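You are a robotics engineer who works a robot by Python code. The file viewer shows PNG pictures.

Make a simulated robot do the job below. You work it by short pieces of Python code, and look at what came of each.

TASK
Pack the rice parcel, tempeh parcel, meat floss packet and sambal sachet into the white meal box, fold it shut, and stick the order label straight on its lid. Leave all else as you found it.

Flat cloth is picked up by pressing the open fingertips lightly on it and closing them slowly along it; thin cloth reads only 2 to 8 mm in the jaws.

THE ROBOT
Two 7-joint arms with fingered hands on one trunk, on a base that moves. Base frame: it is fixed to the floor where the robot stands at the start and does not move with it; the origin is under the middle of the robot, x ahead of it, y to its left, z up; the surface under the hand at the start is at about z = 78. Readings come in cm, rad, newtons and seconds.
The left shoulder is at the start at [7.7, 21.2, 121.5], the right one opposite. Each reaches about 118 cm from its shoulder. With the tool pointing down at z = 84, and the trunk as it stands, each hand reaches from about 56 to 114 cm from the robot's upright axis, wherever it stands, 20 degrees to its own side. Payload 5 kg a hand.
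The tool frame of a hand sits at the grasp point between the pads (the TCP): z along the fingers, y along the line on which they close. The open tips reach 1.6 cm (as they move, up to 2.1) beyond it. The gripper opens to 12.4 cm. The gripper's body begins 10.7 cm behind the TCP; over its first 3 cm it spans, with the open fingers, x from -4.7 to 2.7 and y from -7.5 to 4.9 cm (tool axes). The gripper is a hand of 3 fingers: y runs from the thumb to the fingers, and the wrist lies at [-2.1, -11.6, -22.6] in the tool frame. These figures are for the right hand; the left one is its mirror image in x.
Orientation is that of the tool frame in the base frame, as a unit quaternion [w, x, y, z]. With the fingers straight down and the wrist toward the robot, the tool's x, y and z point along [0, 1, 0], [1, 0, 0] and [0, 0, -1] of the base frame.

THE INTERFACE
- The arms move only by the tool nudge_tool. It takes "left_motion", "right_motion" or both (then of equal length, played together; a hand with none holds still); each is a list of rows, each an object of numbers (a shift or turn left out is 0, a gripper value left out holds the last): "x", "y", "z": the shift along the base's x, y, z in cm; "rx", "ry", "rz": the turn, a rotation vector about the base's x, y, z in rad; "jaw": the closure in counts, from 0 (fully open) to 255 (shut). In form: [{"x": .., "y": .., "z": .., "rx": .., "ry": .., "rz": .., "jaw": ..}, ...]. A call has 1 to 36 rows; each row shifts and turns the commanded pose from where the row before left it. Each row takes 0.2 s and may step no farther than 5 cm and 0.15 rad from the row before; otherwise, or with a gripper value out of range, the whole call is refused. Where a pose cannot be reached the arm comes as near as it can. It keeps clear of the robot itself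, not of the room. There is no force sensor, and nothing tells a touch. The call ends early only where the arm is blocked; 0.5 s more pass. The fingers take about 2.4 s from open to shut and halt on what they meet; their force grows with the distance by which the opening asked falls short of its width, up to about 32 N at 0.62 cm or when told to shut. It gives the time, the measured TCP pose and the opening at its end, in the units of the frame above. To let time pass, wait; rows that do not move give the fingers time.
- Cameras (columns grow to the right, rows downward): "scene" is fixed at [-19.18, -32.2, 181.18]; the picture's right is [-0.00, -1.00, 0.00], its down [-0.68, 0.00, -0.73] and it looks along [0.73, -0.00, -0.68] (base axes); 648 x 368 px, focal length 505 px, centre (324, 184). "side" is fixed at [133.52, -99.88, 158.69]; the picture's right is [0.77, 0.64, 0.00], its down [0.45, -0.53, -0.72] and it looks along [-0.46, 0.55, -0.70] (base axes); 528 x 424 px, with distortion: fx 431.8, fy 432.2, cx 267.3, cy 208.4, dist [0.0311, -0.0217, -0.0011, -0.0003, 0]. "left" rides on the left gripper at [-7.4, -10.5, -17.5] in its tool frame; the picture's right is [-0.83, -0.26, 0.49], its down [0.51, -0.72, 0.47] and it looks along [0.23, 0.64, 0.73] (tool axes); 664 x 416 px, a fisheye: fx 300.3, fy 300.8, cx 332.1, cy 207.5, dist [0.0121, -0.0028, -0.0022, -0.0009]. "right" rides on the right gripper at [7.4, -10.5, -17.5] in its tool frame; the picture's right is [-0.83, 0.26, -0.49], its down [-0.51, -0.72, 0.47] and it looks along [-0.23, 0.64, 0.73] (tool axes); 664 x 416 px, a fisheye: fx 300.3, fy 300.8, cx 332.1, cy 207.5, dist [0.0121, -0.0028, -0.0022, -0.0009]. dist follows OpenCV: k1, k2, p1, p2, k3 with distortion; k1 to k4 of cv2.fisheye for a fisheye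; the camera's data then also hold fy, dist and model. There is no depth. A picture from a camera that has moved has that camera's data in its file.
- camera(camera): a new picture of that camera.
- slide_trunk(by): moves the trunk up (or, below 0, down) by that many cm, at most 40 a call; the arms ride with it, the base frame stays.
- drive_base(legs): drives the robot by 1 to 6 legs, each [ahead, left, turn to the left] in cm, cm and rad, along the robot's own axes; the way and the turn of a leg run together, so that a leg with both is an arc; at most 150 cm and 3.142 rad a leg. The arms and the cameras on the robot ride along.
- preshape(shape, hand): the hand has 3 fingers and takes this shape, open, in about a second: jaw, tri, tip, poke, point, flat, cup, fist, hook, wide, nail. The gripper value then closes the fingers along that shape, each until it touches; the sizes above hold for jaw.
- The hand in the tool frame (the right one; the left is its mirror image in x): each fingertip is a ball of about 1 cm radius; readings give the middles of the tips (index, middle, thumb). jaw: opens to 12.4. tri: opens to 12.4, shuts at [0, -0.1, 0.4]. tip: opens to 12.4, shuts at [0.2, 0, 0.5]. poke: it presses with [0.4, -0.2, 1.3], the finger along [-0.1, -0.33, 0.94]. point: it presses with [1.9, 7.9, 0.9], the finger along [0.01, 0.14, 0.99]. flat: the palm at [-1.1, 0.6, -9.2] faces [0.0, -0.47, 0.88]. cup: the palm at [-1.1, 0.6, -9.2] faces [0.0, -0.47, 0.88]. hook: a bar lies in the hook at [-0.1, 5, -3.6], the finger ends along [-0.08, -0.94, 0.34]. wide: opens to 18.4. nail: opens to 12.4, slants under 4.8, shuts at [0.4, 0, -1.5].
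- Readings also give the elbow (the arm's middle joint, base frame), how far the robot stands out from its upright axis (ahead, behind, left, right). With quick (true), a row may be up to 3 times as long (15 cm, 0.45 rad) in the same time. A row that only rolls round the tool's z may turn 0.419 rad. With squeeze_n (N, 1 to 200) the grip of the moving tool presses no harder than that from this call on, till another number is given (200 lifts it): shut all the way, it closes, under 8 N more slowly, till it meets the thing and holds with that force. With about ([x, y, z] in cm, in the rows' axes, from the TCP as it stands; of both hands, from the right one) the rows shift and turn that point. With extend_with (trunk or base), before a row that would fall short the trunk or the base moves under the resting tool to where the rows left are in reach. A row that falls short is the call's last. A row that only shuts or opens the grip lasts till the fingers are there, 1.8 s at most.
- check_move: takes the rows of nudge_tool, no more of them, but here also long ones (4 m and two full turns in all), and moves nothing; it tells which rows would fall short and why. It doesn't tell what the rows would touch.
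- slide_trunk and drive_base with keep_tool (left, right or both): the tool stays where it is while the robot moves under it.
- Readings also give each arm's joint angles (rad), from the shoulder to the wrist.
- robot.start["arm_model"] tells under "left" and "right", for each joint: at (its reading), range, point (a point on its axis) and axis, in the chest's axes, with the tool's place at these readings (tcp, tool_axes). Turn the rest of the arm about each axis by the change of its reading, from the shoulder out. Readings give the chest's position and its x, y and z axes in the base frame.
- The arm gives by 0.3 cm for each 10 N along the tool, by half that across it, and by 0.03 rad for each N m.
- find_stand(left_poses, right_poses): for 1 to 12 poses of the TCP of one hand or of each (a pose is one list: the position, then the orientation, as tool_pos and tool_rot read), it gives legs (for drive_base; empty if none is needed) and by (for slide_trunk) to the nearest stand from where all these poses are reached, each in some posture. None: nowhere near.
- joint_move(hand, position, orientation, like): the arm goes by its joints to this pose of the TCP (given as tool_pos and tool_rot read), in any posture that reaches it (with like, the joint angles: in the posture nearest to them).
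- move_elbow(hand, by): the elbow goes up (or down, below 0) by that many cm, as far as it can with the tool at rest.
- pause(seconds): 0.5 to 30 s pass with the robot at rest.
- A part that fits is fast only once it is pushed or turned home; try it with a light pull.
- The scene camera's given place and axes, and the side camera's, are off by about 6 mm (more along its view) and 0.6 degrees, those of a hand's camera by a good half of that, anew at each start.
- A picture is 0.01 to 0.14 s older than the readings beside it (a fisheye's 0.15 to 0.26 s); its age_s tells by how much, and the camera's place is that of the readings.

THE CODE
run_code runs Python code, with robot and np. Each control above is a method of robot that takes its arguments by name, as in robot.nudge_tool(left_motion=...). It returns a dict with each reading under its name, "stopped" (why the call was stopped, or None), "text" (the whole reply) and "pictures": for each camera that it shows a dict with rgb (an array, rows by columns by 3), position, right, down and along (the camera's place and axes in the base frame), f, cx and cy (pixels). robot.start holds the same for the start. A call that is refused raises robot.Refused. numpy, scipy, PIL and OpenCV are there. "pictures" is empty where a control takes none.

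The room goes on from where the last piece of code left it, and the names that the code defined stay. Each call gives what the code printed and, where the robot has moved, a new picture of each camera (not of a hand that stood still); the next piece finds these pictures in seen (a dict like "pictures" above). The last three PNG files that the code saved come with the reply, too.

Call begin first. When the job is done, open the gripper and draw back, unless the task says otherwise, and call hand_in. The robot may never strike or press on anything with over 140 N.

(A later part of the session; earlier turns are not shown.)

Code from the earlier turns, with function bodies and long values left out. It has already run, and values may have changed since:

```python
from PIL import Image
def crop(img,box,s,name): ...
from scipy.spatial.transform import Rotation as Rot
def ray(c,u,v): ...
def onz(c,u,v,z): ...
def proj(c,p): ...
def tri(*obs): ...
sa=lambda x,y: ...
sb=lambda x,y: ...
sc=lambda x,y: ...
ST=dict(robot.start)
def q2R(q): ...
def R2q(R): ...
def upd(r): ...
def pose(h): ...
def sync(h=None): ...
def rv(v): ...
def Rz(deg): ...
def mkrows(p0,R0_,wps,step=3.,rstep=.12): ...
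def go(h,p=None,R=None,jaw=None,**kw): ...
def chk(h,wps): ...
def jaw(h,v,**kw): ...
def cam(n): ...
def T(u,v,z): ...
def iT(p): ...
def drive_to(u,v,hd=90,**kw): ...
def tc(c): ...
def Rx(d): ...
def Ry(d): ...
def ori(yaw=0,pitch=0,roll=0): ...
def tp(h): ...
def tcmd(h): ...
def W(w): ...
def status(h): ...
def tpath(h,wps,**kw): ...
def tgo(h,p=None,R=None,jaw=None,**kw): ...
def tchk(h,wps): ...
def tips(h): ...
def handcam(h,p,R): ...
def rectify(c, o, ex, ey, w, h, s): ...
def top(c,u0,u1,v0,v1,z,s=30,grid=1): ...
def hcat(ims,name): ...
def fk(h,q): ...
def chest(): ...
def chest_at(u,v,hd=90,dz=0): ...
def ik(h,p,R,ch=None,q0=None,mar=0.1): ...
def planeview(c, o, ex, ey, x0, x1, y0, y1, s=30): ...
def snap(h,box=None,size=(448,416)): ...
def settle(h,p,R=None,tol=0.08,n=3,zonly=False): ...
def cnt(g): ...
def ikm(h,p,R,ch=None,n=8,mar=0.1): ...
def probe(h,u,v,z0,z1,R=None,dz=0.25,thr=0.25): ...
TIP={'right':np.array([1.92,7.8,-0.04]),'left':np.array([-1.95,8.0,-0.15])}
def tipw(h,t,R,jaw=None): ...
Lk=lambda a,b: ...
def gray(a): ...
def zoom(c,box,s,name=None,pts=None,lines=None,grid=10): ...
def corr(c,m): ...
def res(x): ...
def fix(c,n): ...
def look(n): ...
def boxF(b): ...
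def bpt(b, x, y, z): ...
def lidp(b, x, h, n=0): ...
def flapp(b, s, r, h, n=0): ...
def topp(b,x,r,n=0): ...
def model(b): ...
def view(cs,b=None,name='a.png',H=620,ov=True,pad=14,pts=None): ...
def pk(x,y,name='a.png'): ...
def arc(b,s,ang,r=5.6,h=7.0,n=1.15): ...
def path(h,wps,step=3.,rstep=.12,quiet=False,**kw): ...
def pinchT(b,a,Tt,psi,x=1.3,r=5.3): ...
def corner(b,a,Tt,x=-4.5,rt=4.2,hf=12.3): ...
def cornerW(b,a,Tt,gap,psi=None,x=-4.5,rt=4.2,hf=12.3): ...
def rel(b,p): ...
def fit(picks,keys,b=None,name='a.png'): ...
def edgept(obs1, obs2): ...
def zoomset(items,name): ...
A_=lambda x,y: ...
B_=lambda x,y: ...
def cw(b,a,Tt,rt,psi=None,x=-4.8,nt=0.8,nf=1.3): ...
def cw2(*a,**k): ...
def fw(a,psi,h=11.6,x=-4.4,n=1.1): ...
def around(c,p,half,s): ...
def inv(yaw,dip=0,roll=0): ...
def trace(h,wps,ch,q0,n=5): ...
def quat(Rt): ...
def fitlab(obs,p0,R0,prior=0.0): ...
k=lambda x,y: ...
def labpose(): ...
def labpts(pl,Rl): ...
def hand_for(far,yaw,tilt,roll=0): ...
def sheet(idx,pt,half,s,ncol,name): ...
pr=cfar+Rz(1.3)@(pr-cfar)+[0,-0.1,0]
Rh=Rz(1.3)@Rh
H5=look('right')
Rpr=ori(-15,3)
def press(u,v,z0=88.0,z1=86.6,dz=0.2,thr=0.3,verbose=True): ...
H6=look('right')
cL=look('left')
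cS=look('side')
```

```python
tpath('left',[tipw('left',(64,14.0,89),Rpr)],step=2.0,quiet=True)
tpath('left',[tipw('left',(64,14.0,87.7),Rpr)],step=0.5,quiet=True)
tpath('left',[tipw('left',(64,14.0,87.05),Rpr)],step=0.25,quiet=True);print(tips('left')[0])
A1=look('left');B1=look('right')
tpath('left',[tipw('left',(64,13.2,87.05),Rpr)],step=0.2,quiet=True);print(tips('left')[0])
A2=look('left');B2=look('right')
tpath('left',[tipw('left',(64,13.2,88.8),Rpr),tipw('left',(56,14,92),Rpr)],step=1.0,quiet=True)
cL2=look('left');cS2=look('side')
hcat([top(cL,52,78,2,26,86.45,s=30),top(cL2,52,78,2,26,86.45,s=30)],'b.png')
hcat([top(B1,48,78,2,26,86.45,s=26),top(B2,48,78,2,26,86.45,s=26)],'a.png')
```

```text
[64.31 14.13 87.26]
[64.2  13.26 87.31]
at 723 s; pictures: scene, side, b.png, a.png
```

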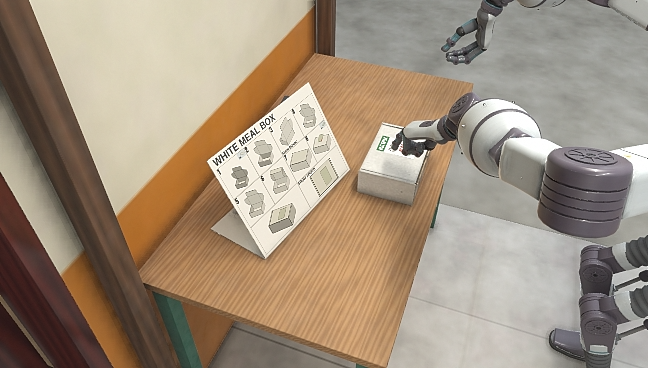

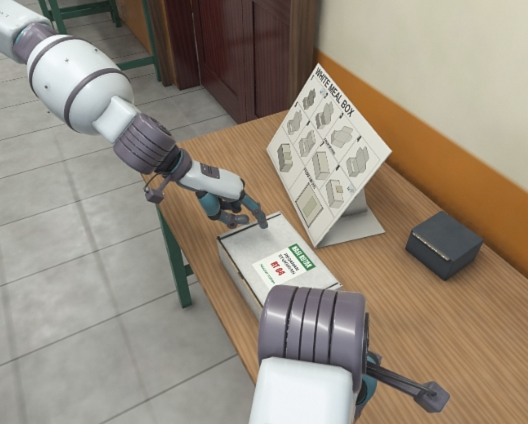

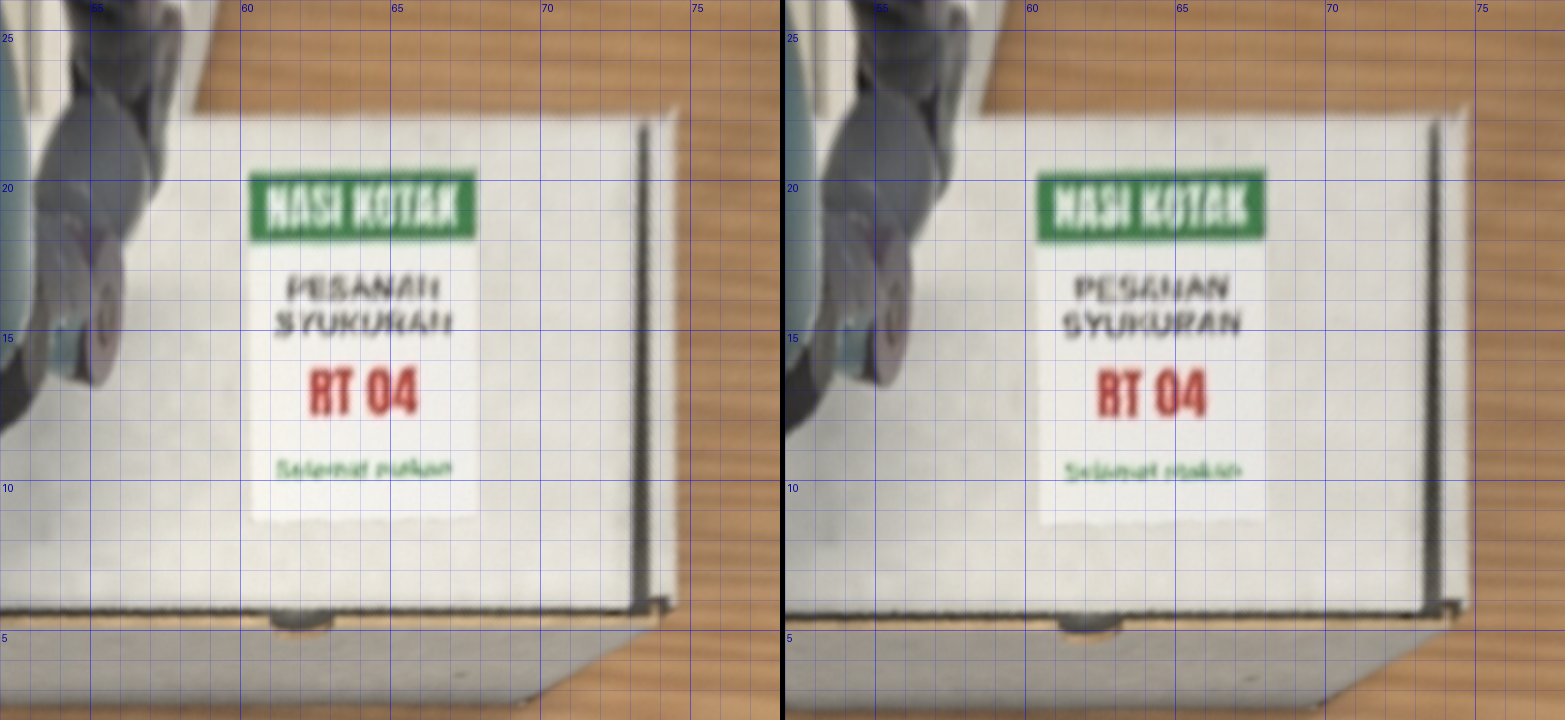

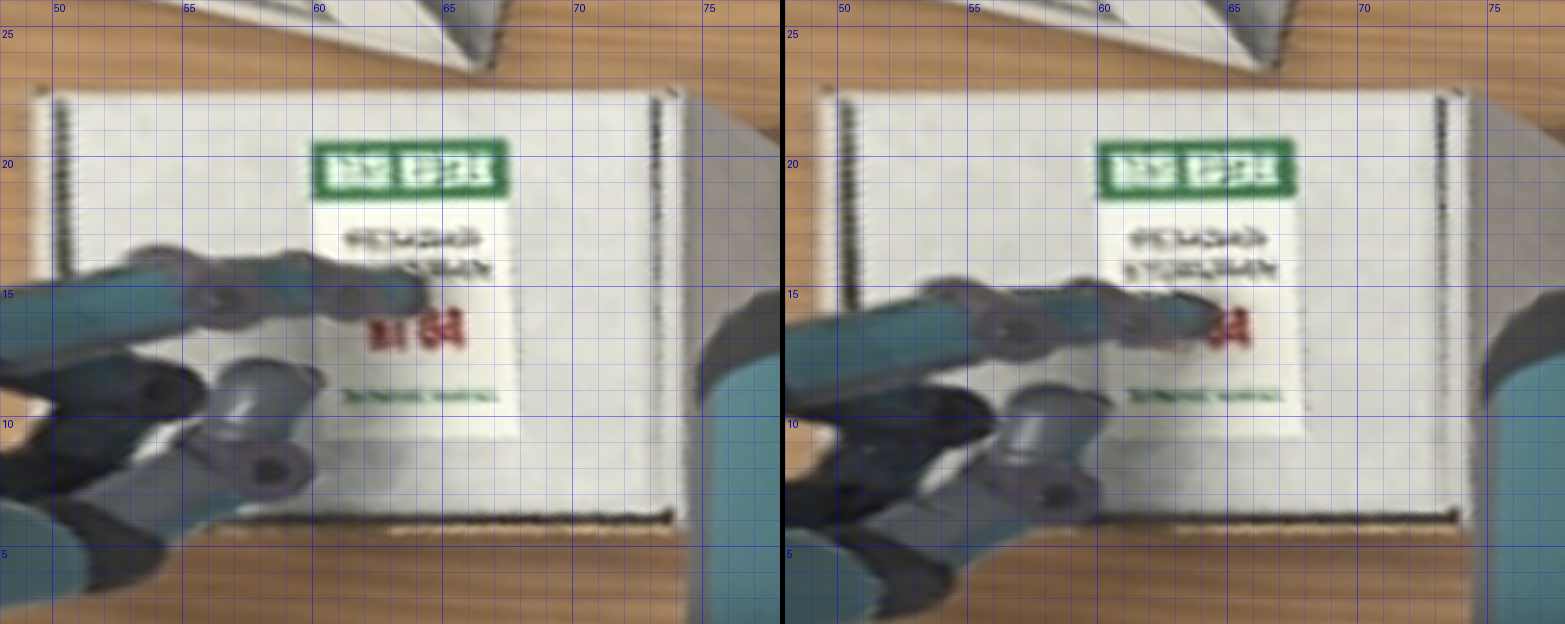

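```python
tpath('left',[tipw('left',(64,14.0,89),Rpr)],step=2.0,quiet=True)
tpath('left',[tipw('left',(64,14.0,87.7),Rpr)],step=0.5,quiet=True)
tpath('left',[tipw('left',(64,14.0,86.8),Rpr)],step=0.25,quiet=True);print(tips('left')[0])
B1=look('right');S1=look('side')
tpath('left',[tipw('left',(64,13.1,86.75),Rpr)],step=0.2,quiet=True);print(tips('left')[0])
B2=look('right');S2=look('side')
tpath('left',[tipw('left',(64,13.1,88.8),Rpr),tipw('left',(56,14,92),Rpr)],step=1.0,quiet=True)
cL3=look('left');cS3=look('side')
hcat([top(cL2,52,78,2,26,86.45,s=30),top(cL3,52,78,2,26,86.45,s=30)],'b.png')
hcat([top(B1,48,78,2,26,86.45,s=26),top(B2,48,78,2,26,86.45,s=26)],'a.png')
```

```text
[64.34 14.11 87.07]
[64.21 13.34 87.04]
at 732 s; pictures: scene, side, b.png, a.png
```

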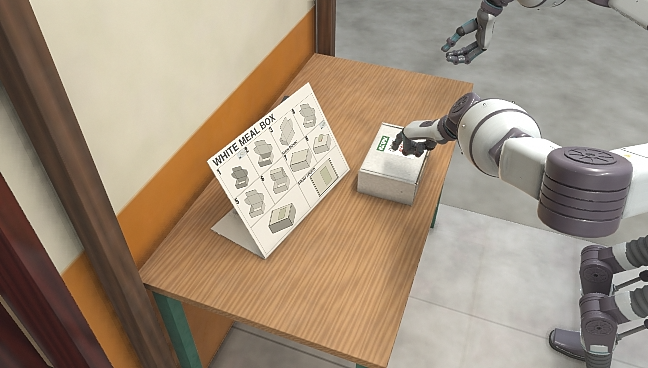

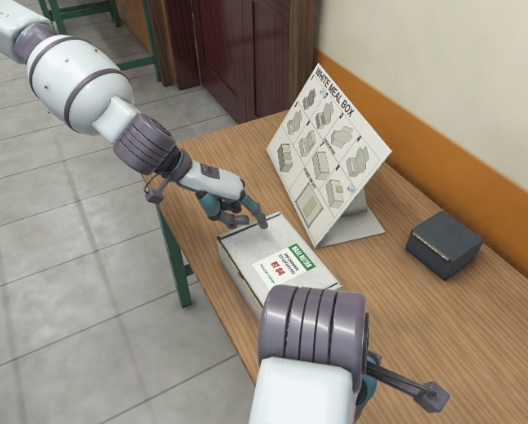

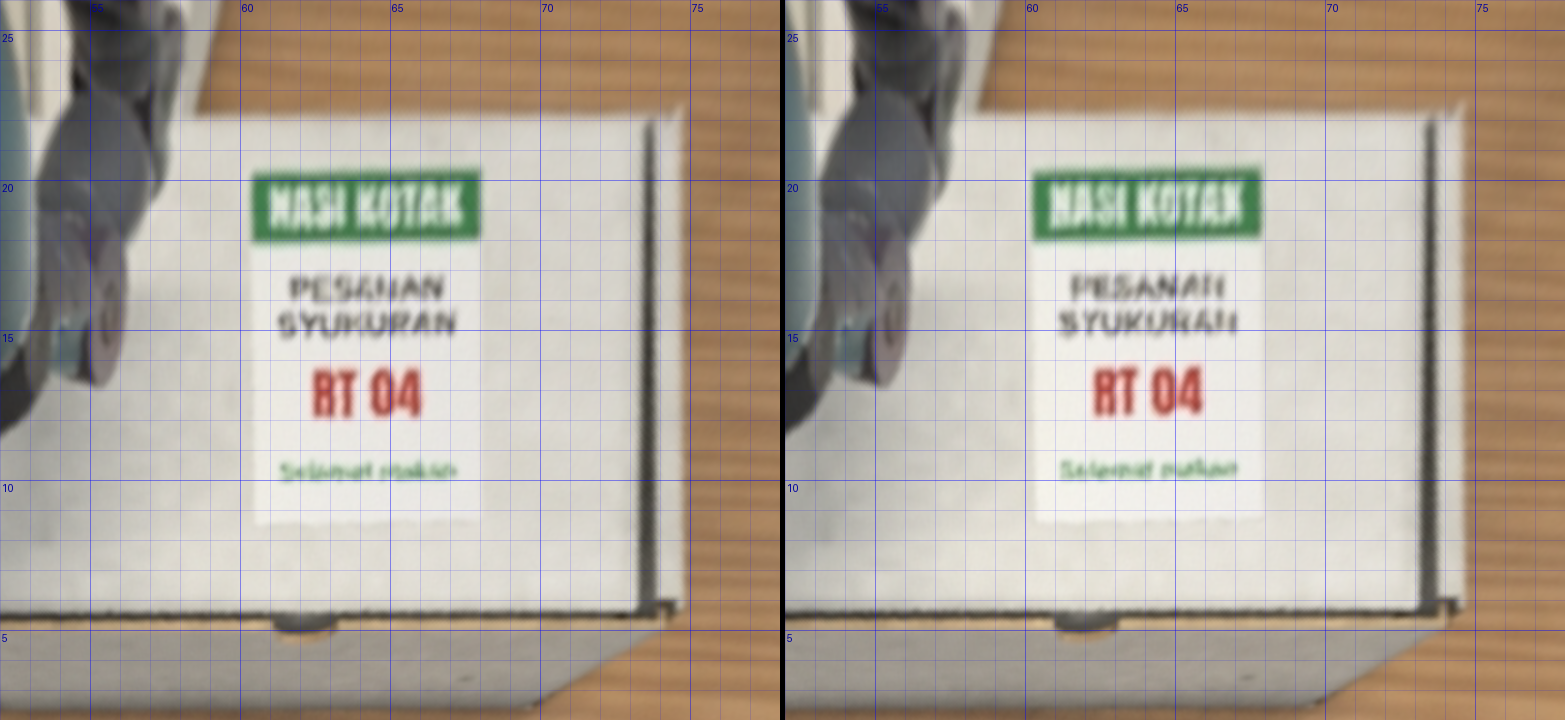

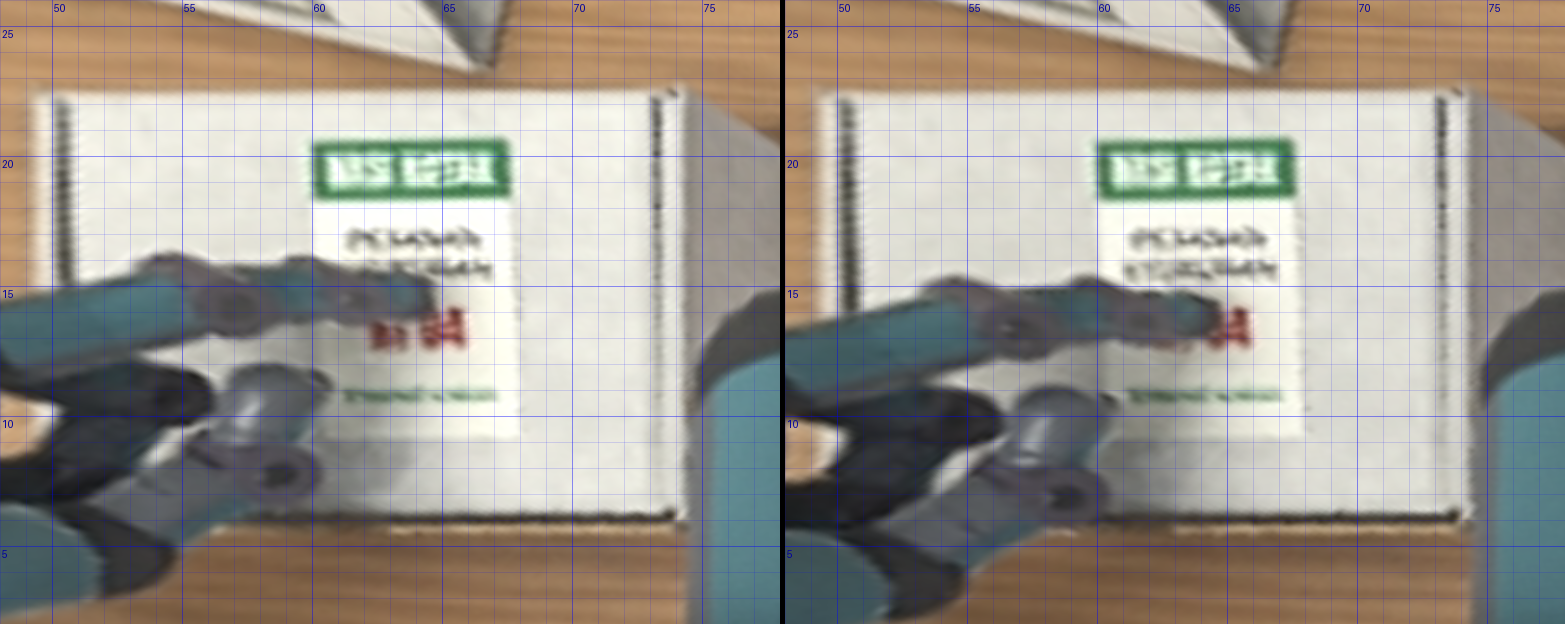

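```python
tpath('left',[tipw('left',(64,14.5,89),Rpr)],step=2.0,quiet=True)
ims=[]
for z in (88.2,87.9,87.6,87.3,87.0,86.8,86.6,86.4):
    tpath('left',[tipw('left',(64,14.5,z),Rpr)],quiet=True)
    p,R=tp('left');t=tips('left')[0]
    rerr=Rot.from_matrix(R@Rpr.T).as_rotvec()
    print(z,t,'lag',round(t[2]-z,2),'tcp lag',round(p[2]-tcmd('left')[0][2],2),rerr.round(3),ST['left_fingertips'][0])
    if z in (87.6,86.8,86.4) or t[2]-z>0.55:
        c=look('left');ims.append(zoom(c,around(c,(70,8,86),55,5)[1],5,grid=0))
    if t[2]-z>0.55: break
hcat(ims,'a.png')
```

```text
88.2 [64.   14.39 88.41] lag 0.21 tcp lag 0.26 [-0.    0.01 -0.  ] [-1.82, 7.66, 0.01]
87.9 [64.06 14.41 88.09] lag 0.19 tcp lag 0.23 [-0.  0. -0.] [-1.82, 7.66, 0.01]
87.6 [64.   14.49 87.68] lag 0.08 tcp lag 0.13 [-0.    0.01 -0.  ] [-1.82, 7.66, 0.01]
87.3 [64.07 14.45 87.48] lag 0.18 tcp lag 0.23 [-0.    0.01 -0.  ] [-1.82, 7.66, 0.01]
87.0 [64.23 14.47 87.24] lag 0.24 tcp lag 0.25 [-0.  0. -0.] [-1.94, 7.63, -0.01]
86.8 [64.18 14.62 87.17] lag 0.37 tcp lag 0.43 [ 0.  0. -0.] [-1.92, 7.9, 0.09]
86.6 [64.28 14.7  87.11] lag 0.51 tcp lag 0.54 [ 0.01 -0.   -0.  ] [-1.92, 7.9, 0.09]
86.4 [64.25 14.75 87.17] lag 0.77 tcp lag 0.73 [ 0.01 -0.    0.  ] [-1.92, 7.9, 0.09]
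at 738 s; pictures: scene, left, side, a.png
```

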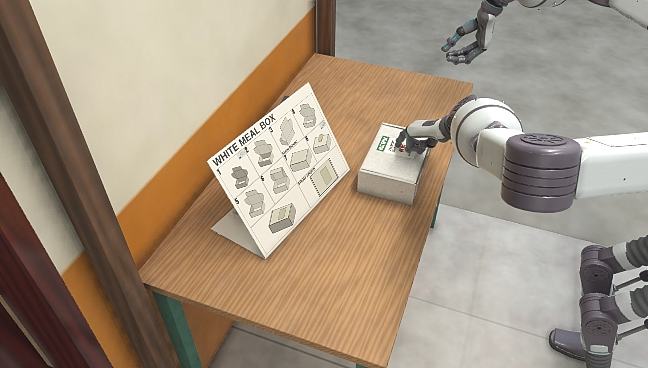

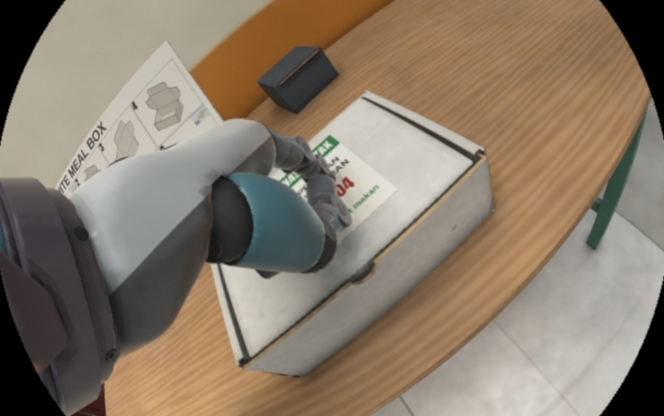

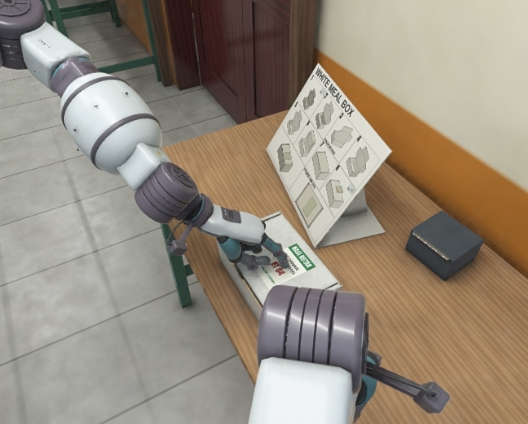

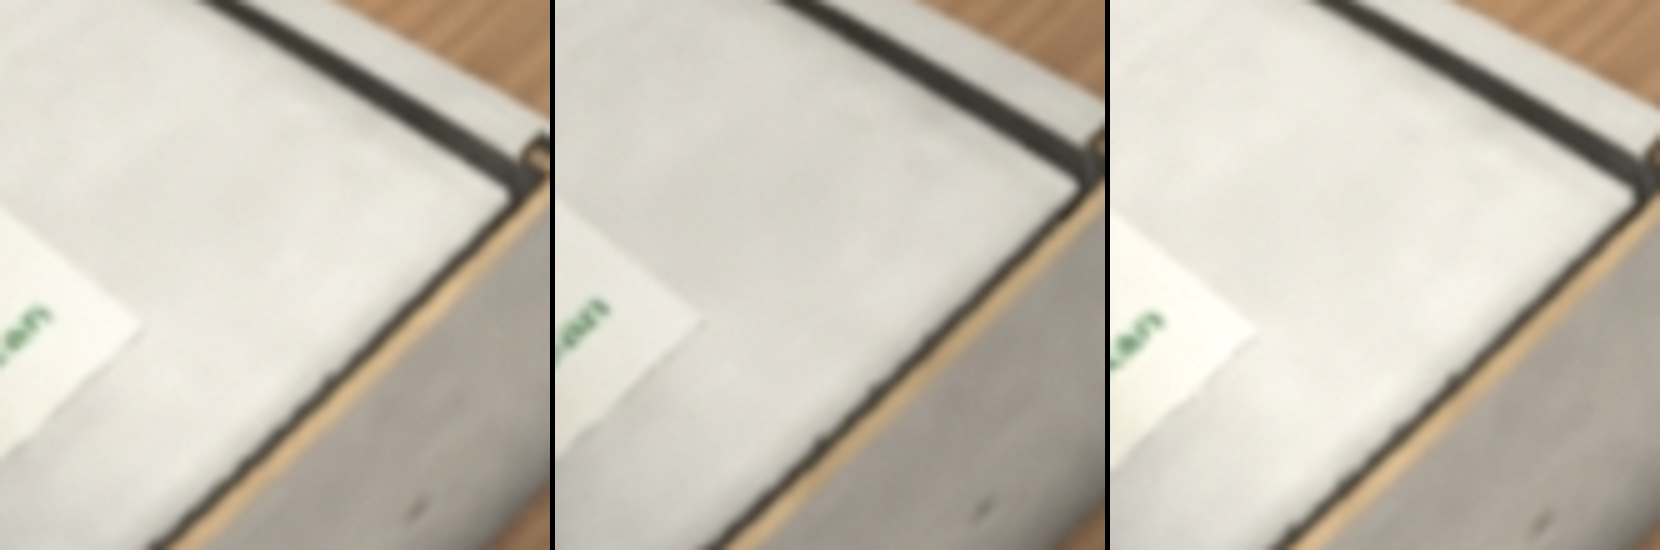

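```python
upd(robot.pause(seconds=1.5))
tpath('left',[tipw('left',(64,14.5,86.75),Rpr)],quiet=True);print(tips('left')[0])
B1=look('right')
tpath('left',[tipw('left',(64,13.6,86.72),Rpr)],step=0.2,quiet=True);print(tips('left')[0])
B2=look('right')
tpath('left',[tipw('left',(64,13.6,88.8),Rpr),tipw('left',(56,14,92),Rpr)],step=1.0,quiet=True)
cL4=look('left');cS4=look('side')
hcat([top(cL3,52,78,2,26,86.45,s=30),top(cL4,52,78,2,26,86.45,s=30)],'b.png')
hcat([top(B1,48,78,2,26,86.45,s=26),top(B2,48,78,2,26,86.45,s=26)],'a.png')
```

```text
[64.06 14.49 87.29]
[64.28 13.84 87.15]
at 744 s; pictures: scene, left, side, b.png, a.png
```

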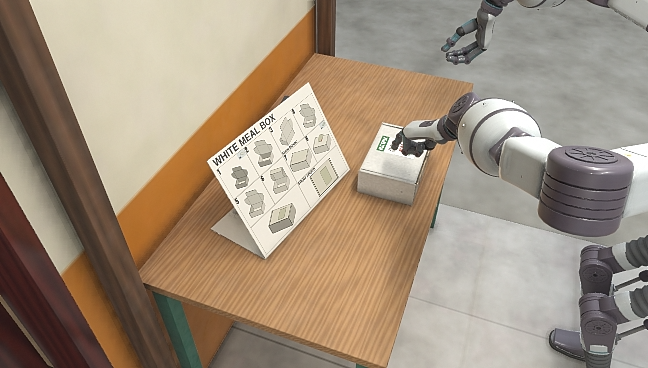

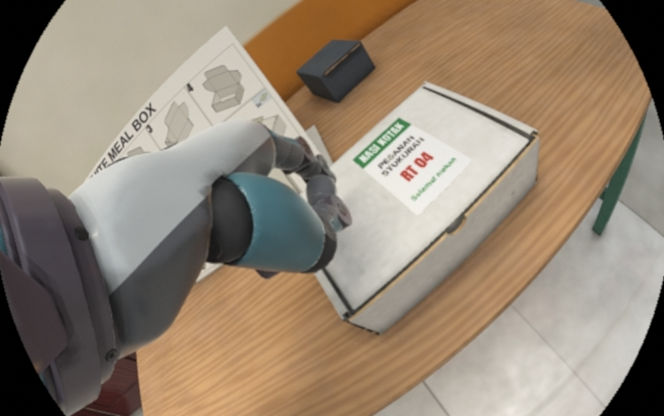

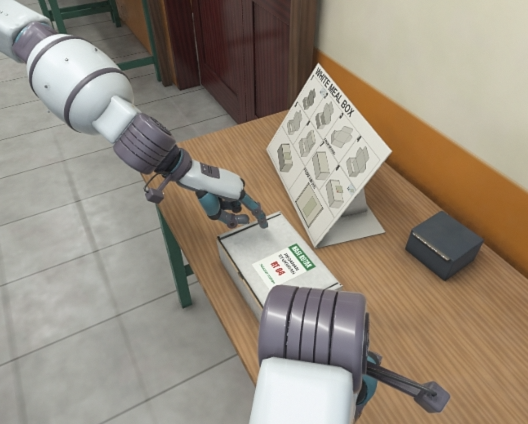

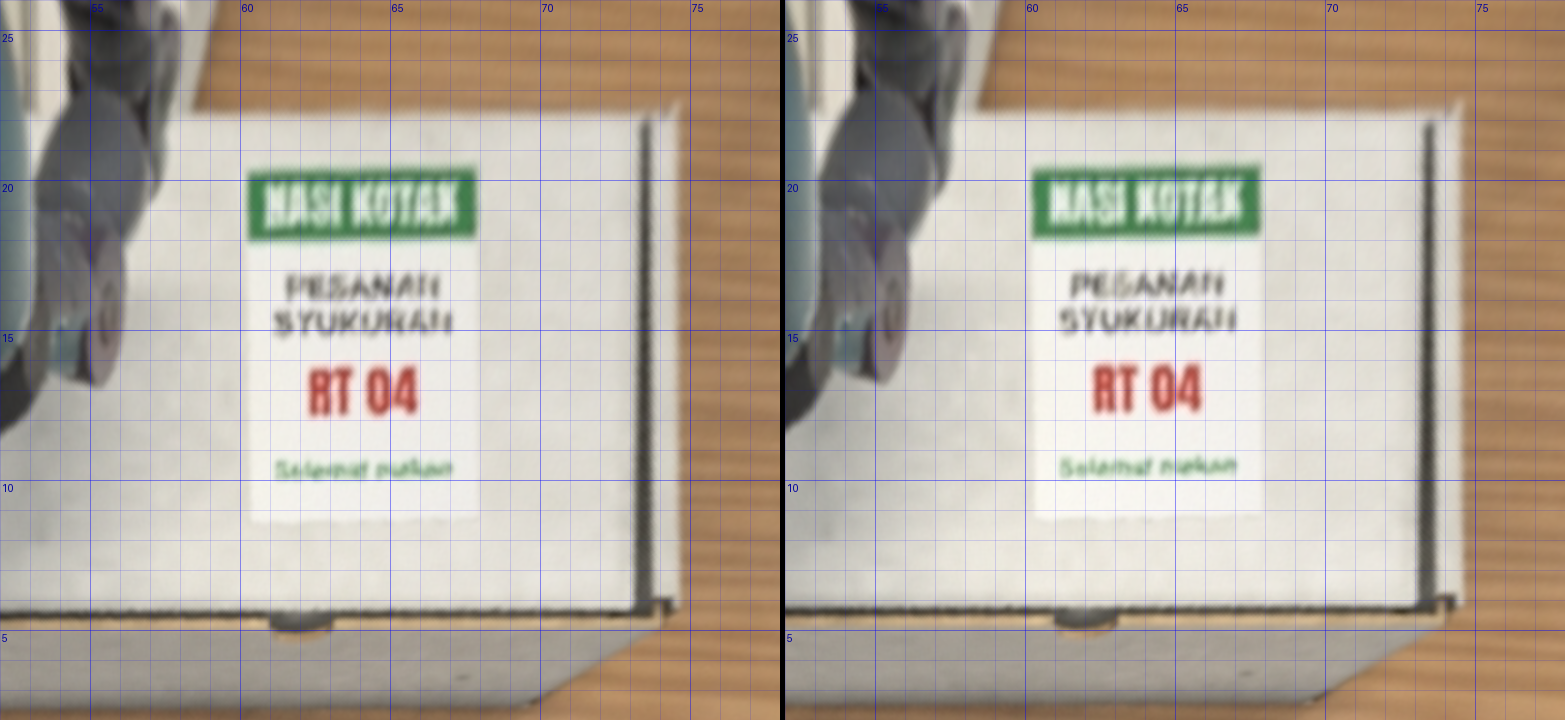

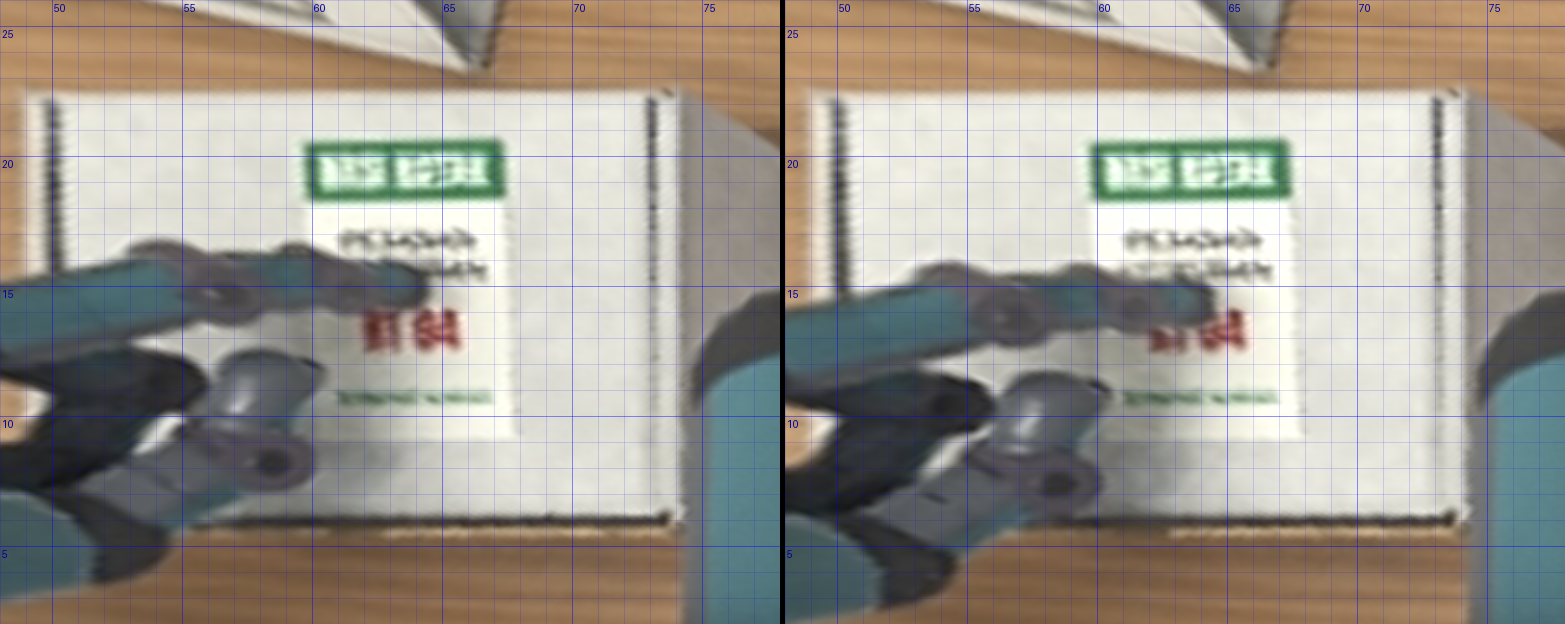

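```python
for (u,v,z) in [(61.4,18.9,86.62),(64,18.9,86.62),(66.4,18.9,86.62),(66.4,16.6,86.56),(61.4,16.6,86.56),(61.4,14.3,86.5),(66.4,14.3,86.5),(66.4,12,86.48),(61.4,12,86.48),(61.4,9.8,86.46),(64,9.8,86.46),(66.4,9.8,86.46)]:
    tpath('left',[tipw('left',(u,v,88.4),Rpr)],step=1.5,quiet=True)
    tpath('left',[tipw('left',(u,v,87.4),Rpr)],step=0.6,quiet=True)
    tpath('left',[tipw('left',(u,v,z),Rpr)],step=0.25,quiet=True)
    upd(robot.pause(seconds=0.8));t=tips('left')[0];print((u,v),t,round(t[2]-z,2))
    tpath('left',[tipw('left',(u,v,88.4),Rpr)],step=1.0,quiet=True)
tpath('left',[tipw('left',(56,14,92),Rpr)],step=2.0,quiet=True)
cL5=look('left');cS5=look('side')
hcat([top(cL5,46,78,2,26,86.3,s=30),top(cS5,46,78,2,26,86.3,s=30)],'b.png')
```

```text
(61.4, 18.9) [61.63 19.07 87.29] 0.67
(64, 18.9) [64.23 19.06 87.3 ] 0.68
(66.4, 18.9) [66.6  19.08 87.17] 0.55
(66.4, 16.6) [66.63 16.72 87.18] 0.62
(61.4, 16.6) [61.57 16.73 87.14] 0.58
(61.4, 14.3) [61.74 14.49 87.1 ] 0.6
(66.4, 14.3) [66.65 14.61 87.17] 0.67
(66.4, 12) [66.7  12.07 86.98] 0.5
(61.4, 12) [61.5  12.13 87.02] 0.54
(61.4, 9.8) [61.42  9.97 86.98] 0.52
(64, 9.8) [64.17  9.9  86.89] 0.43
(66.4, 9.8) [66.79  9.94 86.96] 0.5
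at 802 s; pictures: scene, left, side, b.png
```

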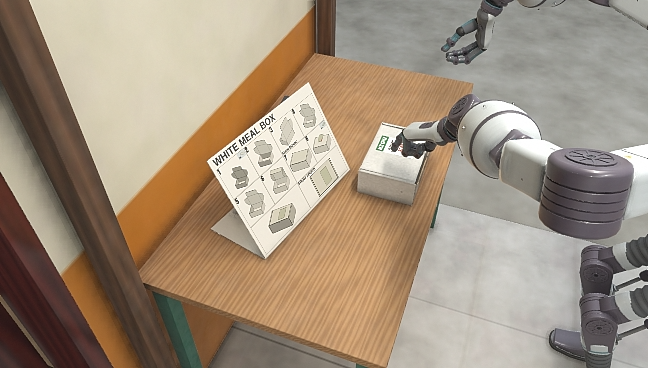

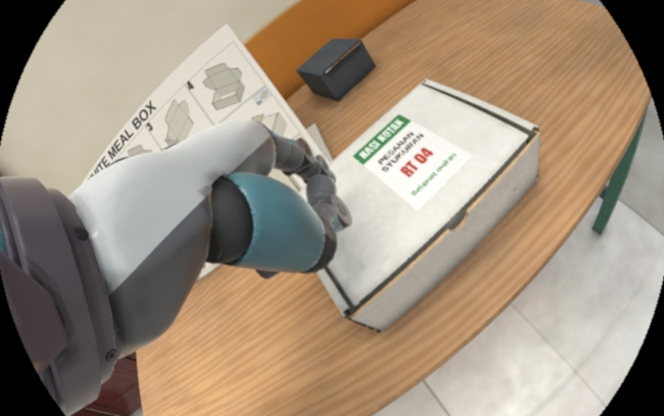

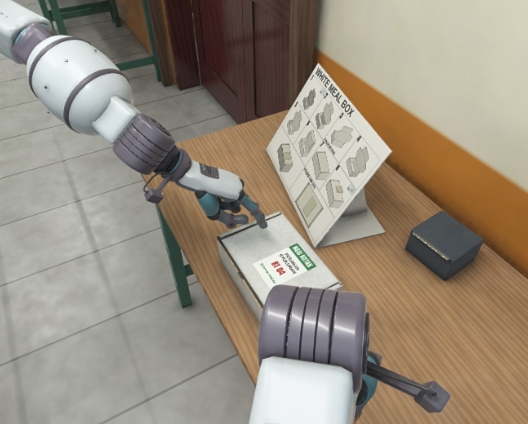

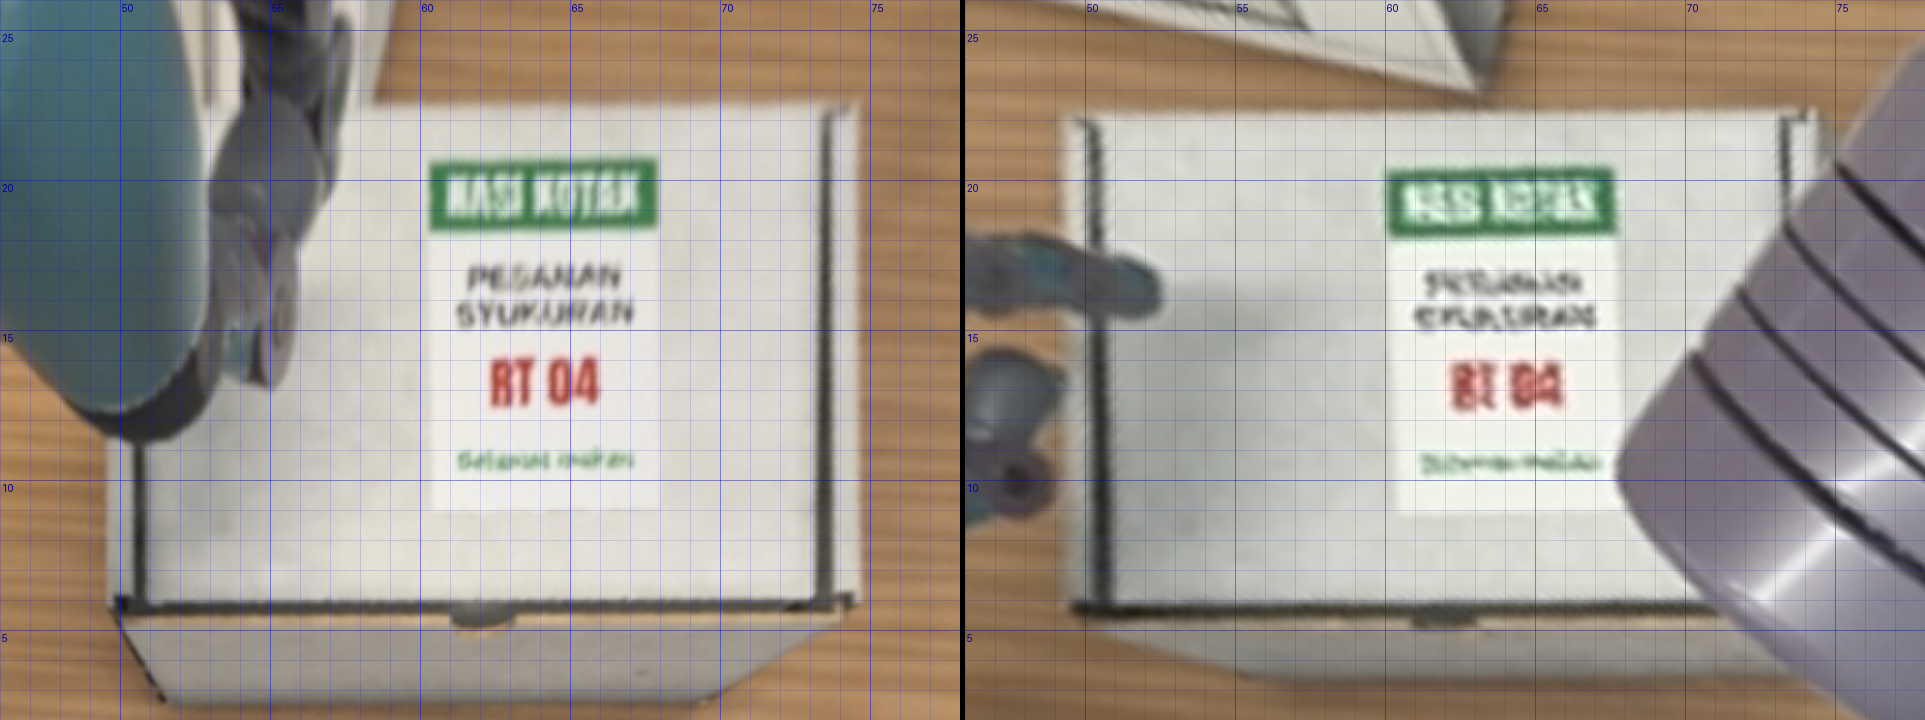

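```python
tpath('left',[((48,0,102),ori(-15,10)),((36,-10,104),ori(-20,15))],step=2.5)
upd(robot.preshape(shape='jaw',hand='left'));sync('left')
tgo('right',(104,4,112),inv(20,35),step=2.5)
jaw('right',0,squeeze_n=200);jaw('left',0,squeeze_n=200)
upd(robot.pause(seconds=3))
cS=look('side');cC=look('scene');cL=look('left')
a=np.array(robot.start['pictures']['side']['rgb']);b=np.array(cS['rgb'])
hcat([Image.fromarray(x[40:360,180:528]).resize((870,800),Image.LANCZOS) for x in (a,b)],'a.png')
a=np.array(robot.start['pictures']['scene']['rgb']);b=np.array(cC['rgb'])
hcat([Image.fromarray(x[40:290,180:490]).resize((868,700),Image.LANCZOS) for x in (a,b)],'b.png')
hcat([top(cS,46,78,2,26,86.3,s=28),zoom(cL,around(cL,(62,12,84),95,3.6)[1],3.6,grid=0)],'c.png')
```

```text
left pos [ 36.04 -10.02 104.14] err [ 0.04 -0.02  0.14] rerr [-0.003, 0.005, 0.0] gap 0.02 t 804.8
right pos [103.89   4.07 112.18] err [-0.11  0.07  0.18] rerr [-0.006, 0.005, -0.0] gap 0.77 t 807.4
right gap 12.4 [[0.84, 7.26, 0.43], [-1.62, 7.13, 0.55], [-0.05, -7.27, 0.2]]
left gap 11.88 [[-0.91, 7.09, 0.36], [1.41, 7.24, 0.5], [-0.07, -7.2, 0.22]]
at 813 s; pictures: scene, right, left, side, a.png, b.png, c.png
```

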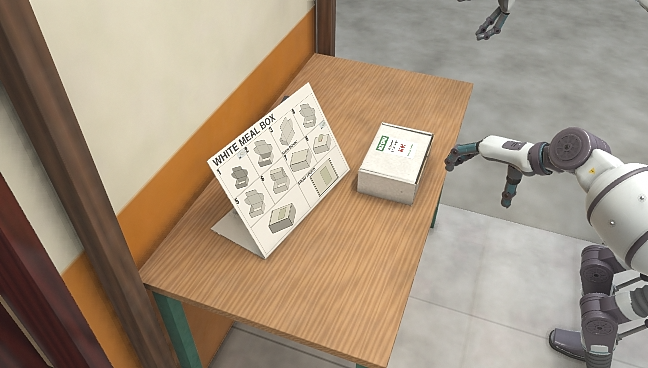

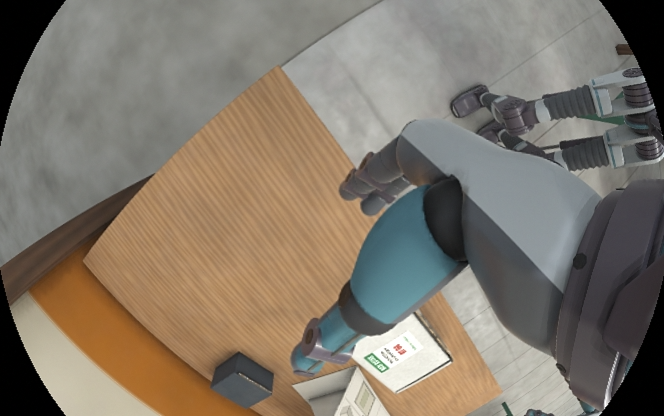

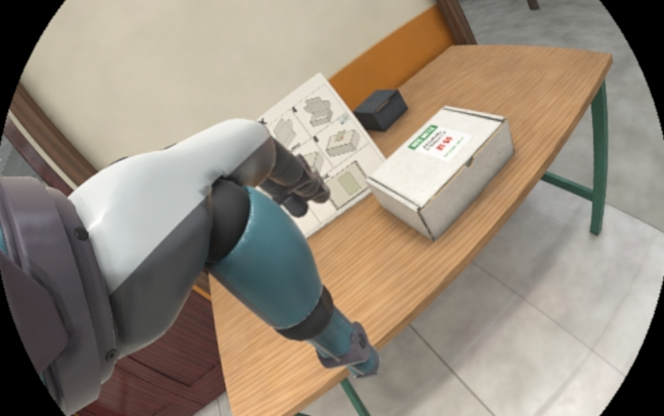

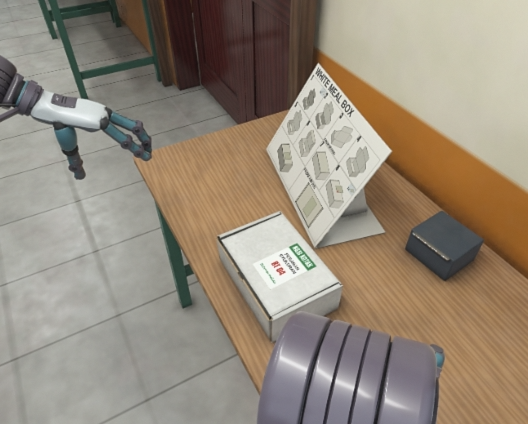

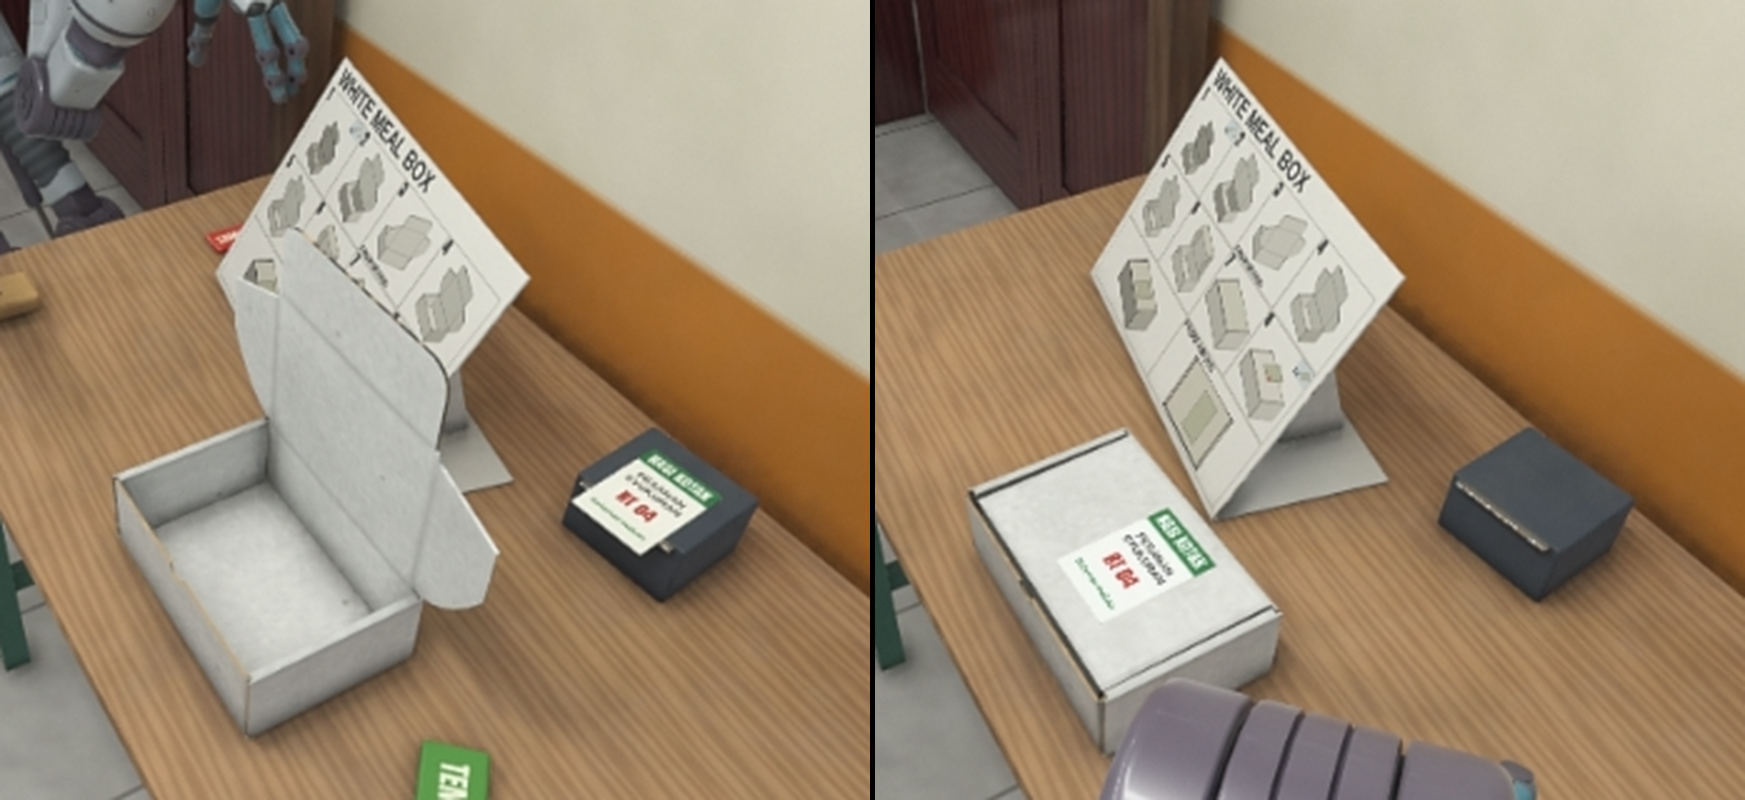

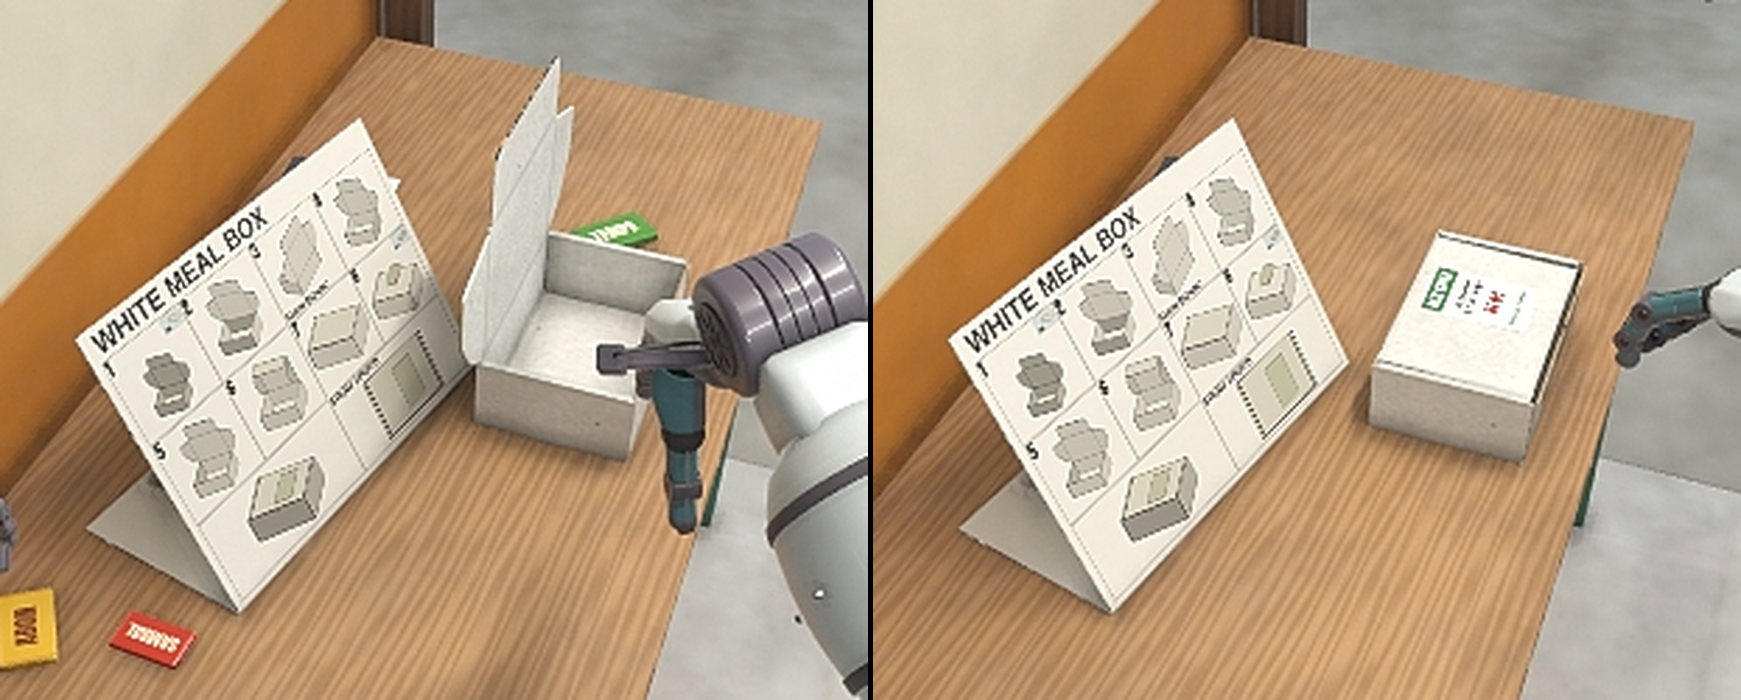

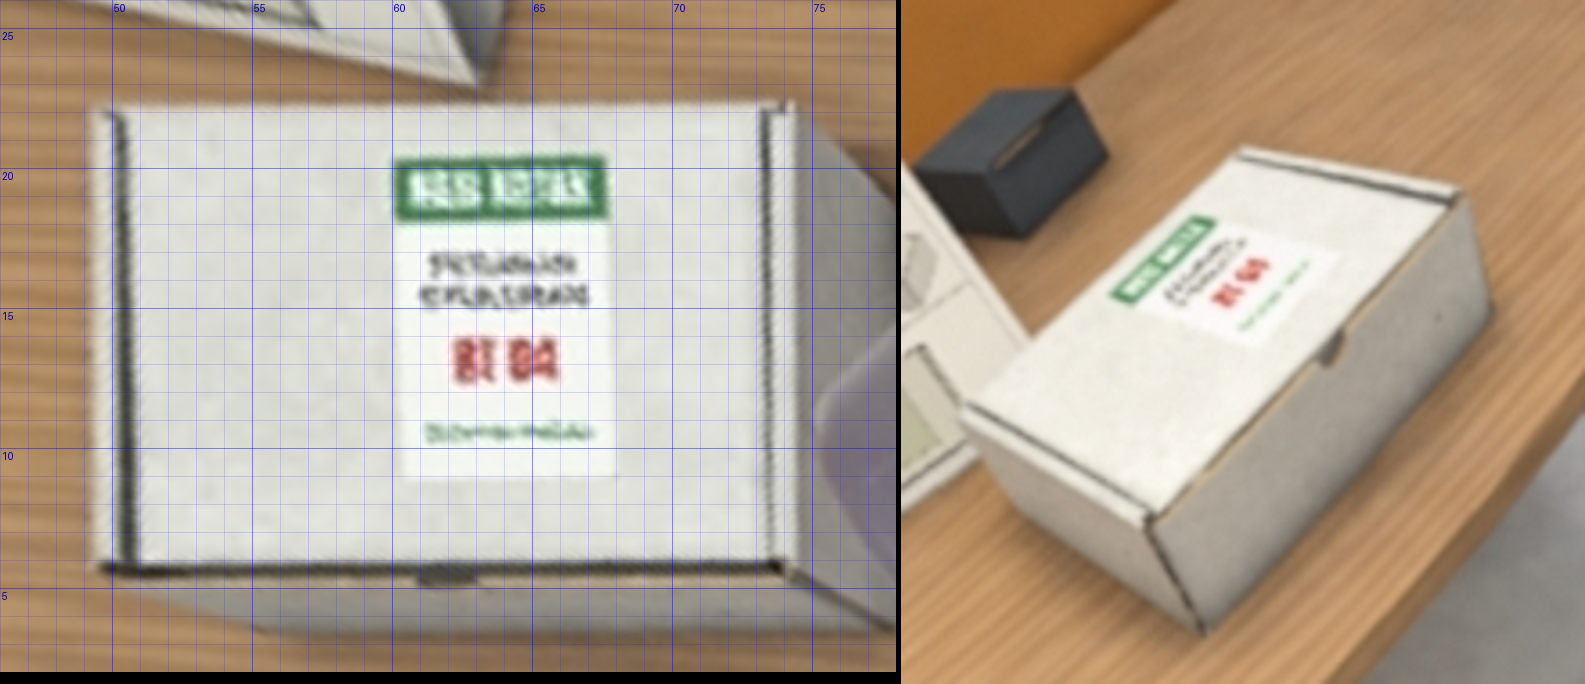

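Request:
hand_in()

```text
Handed in.
```

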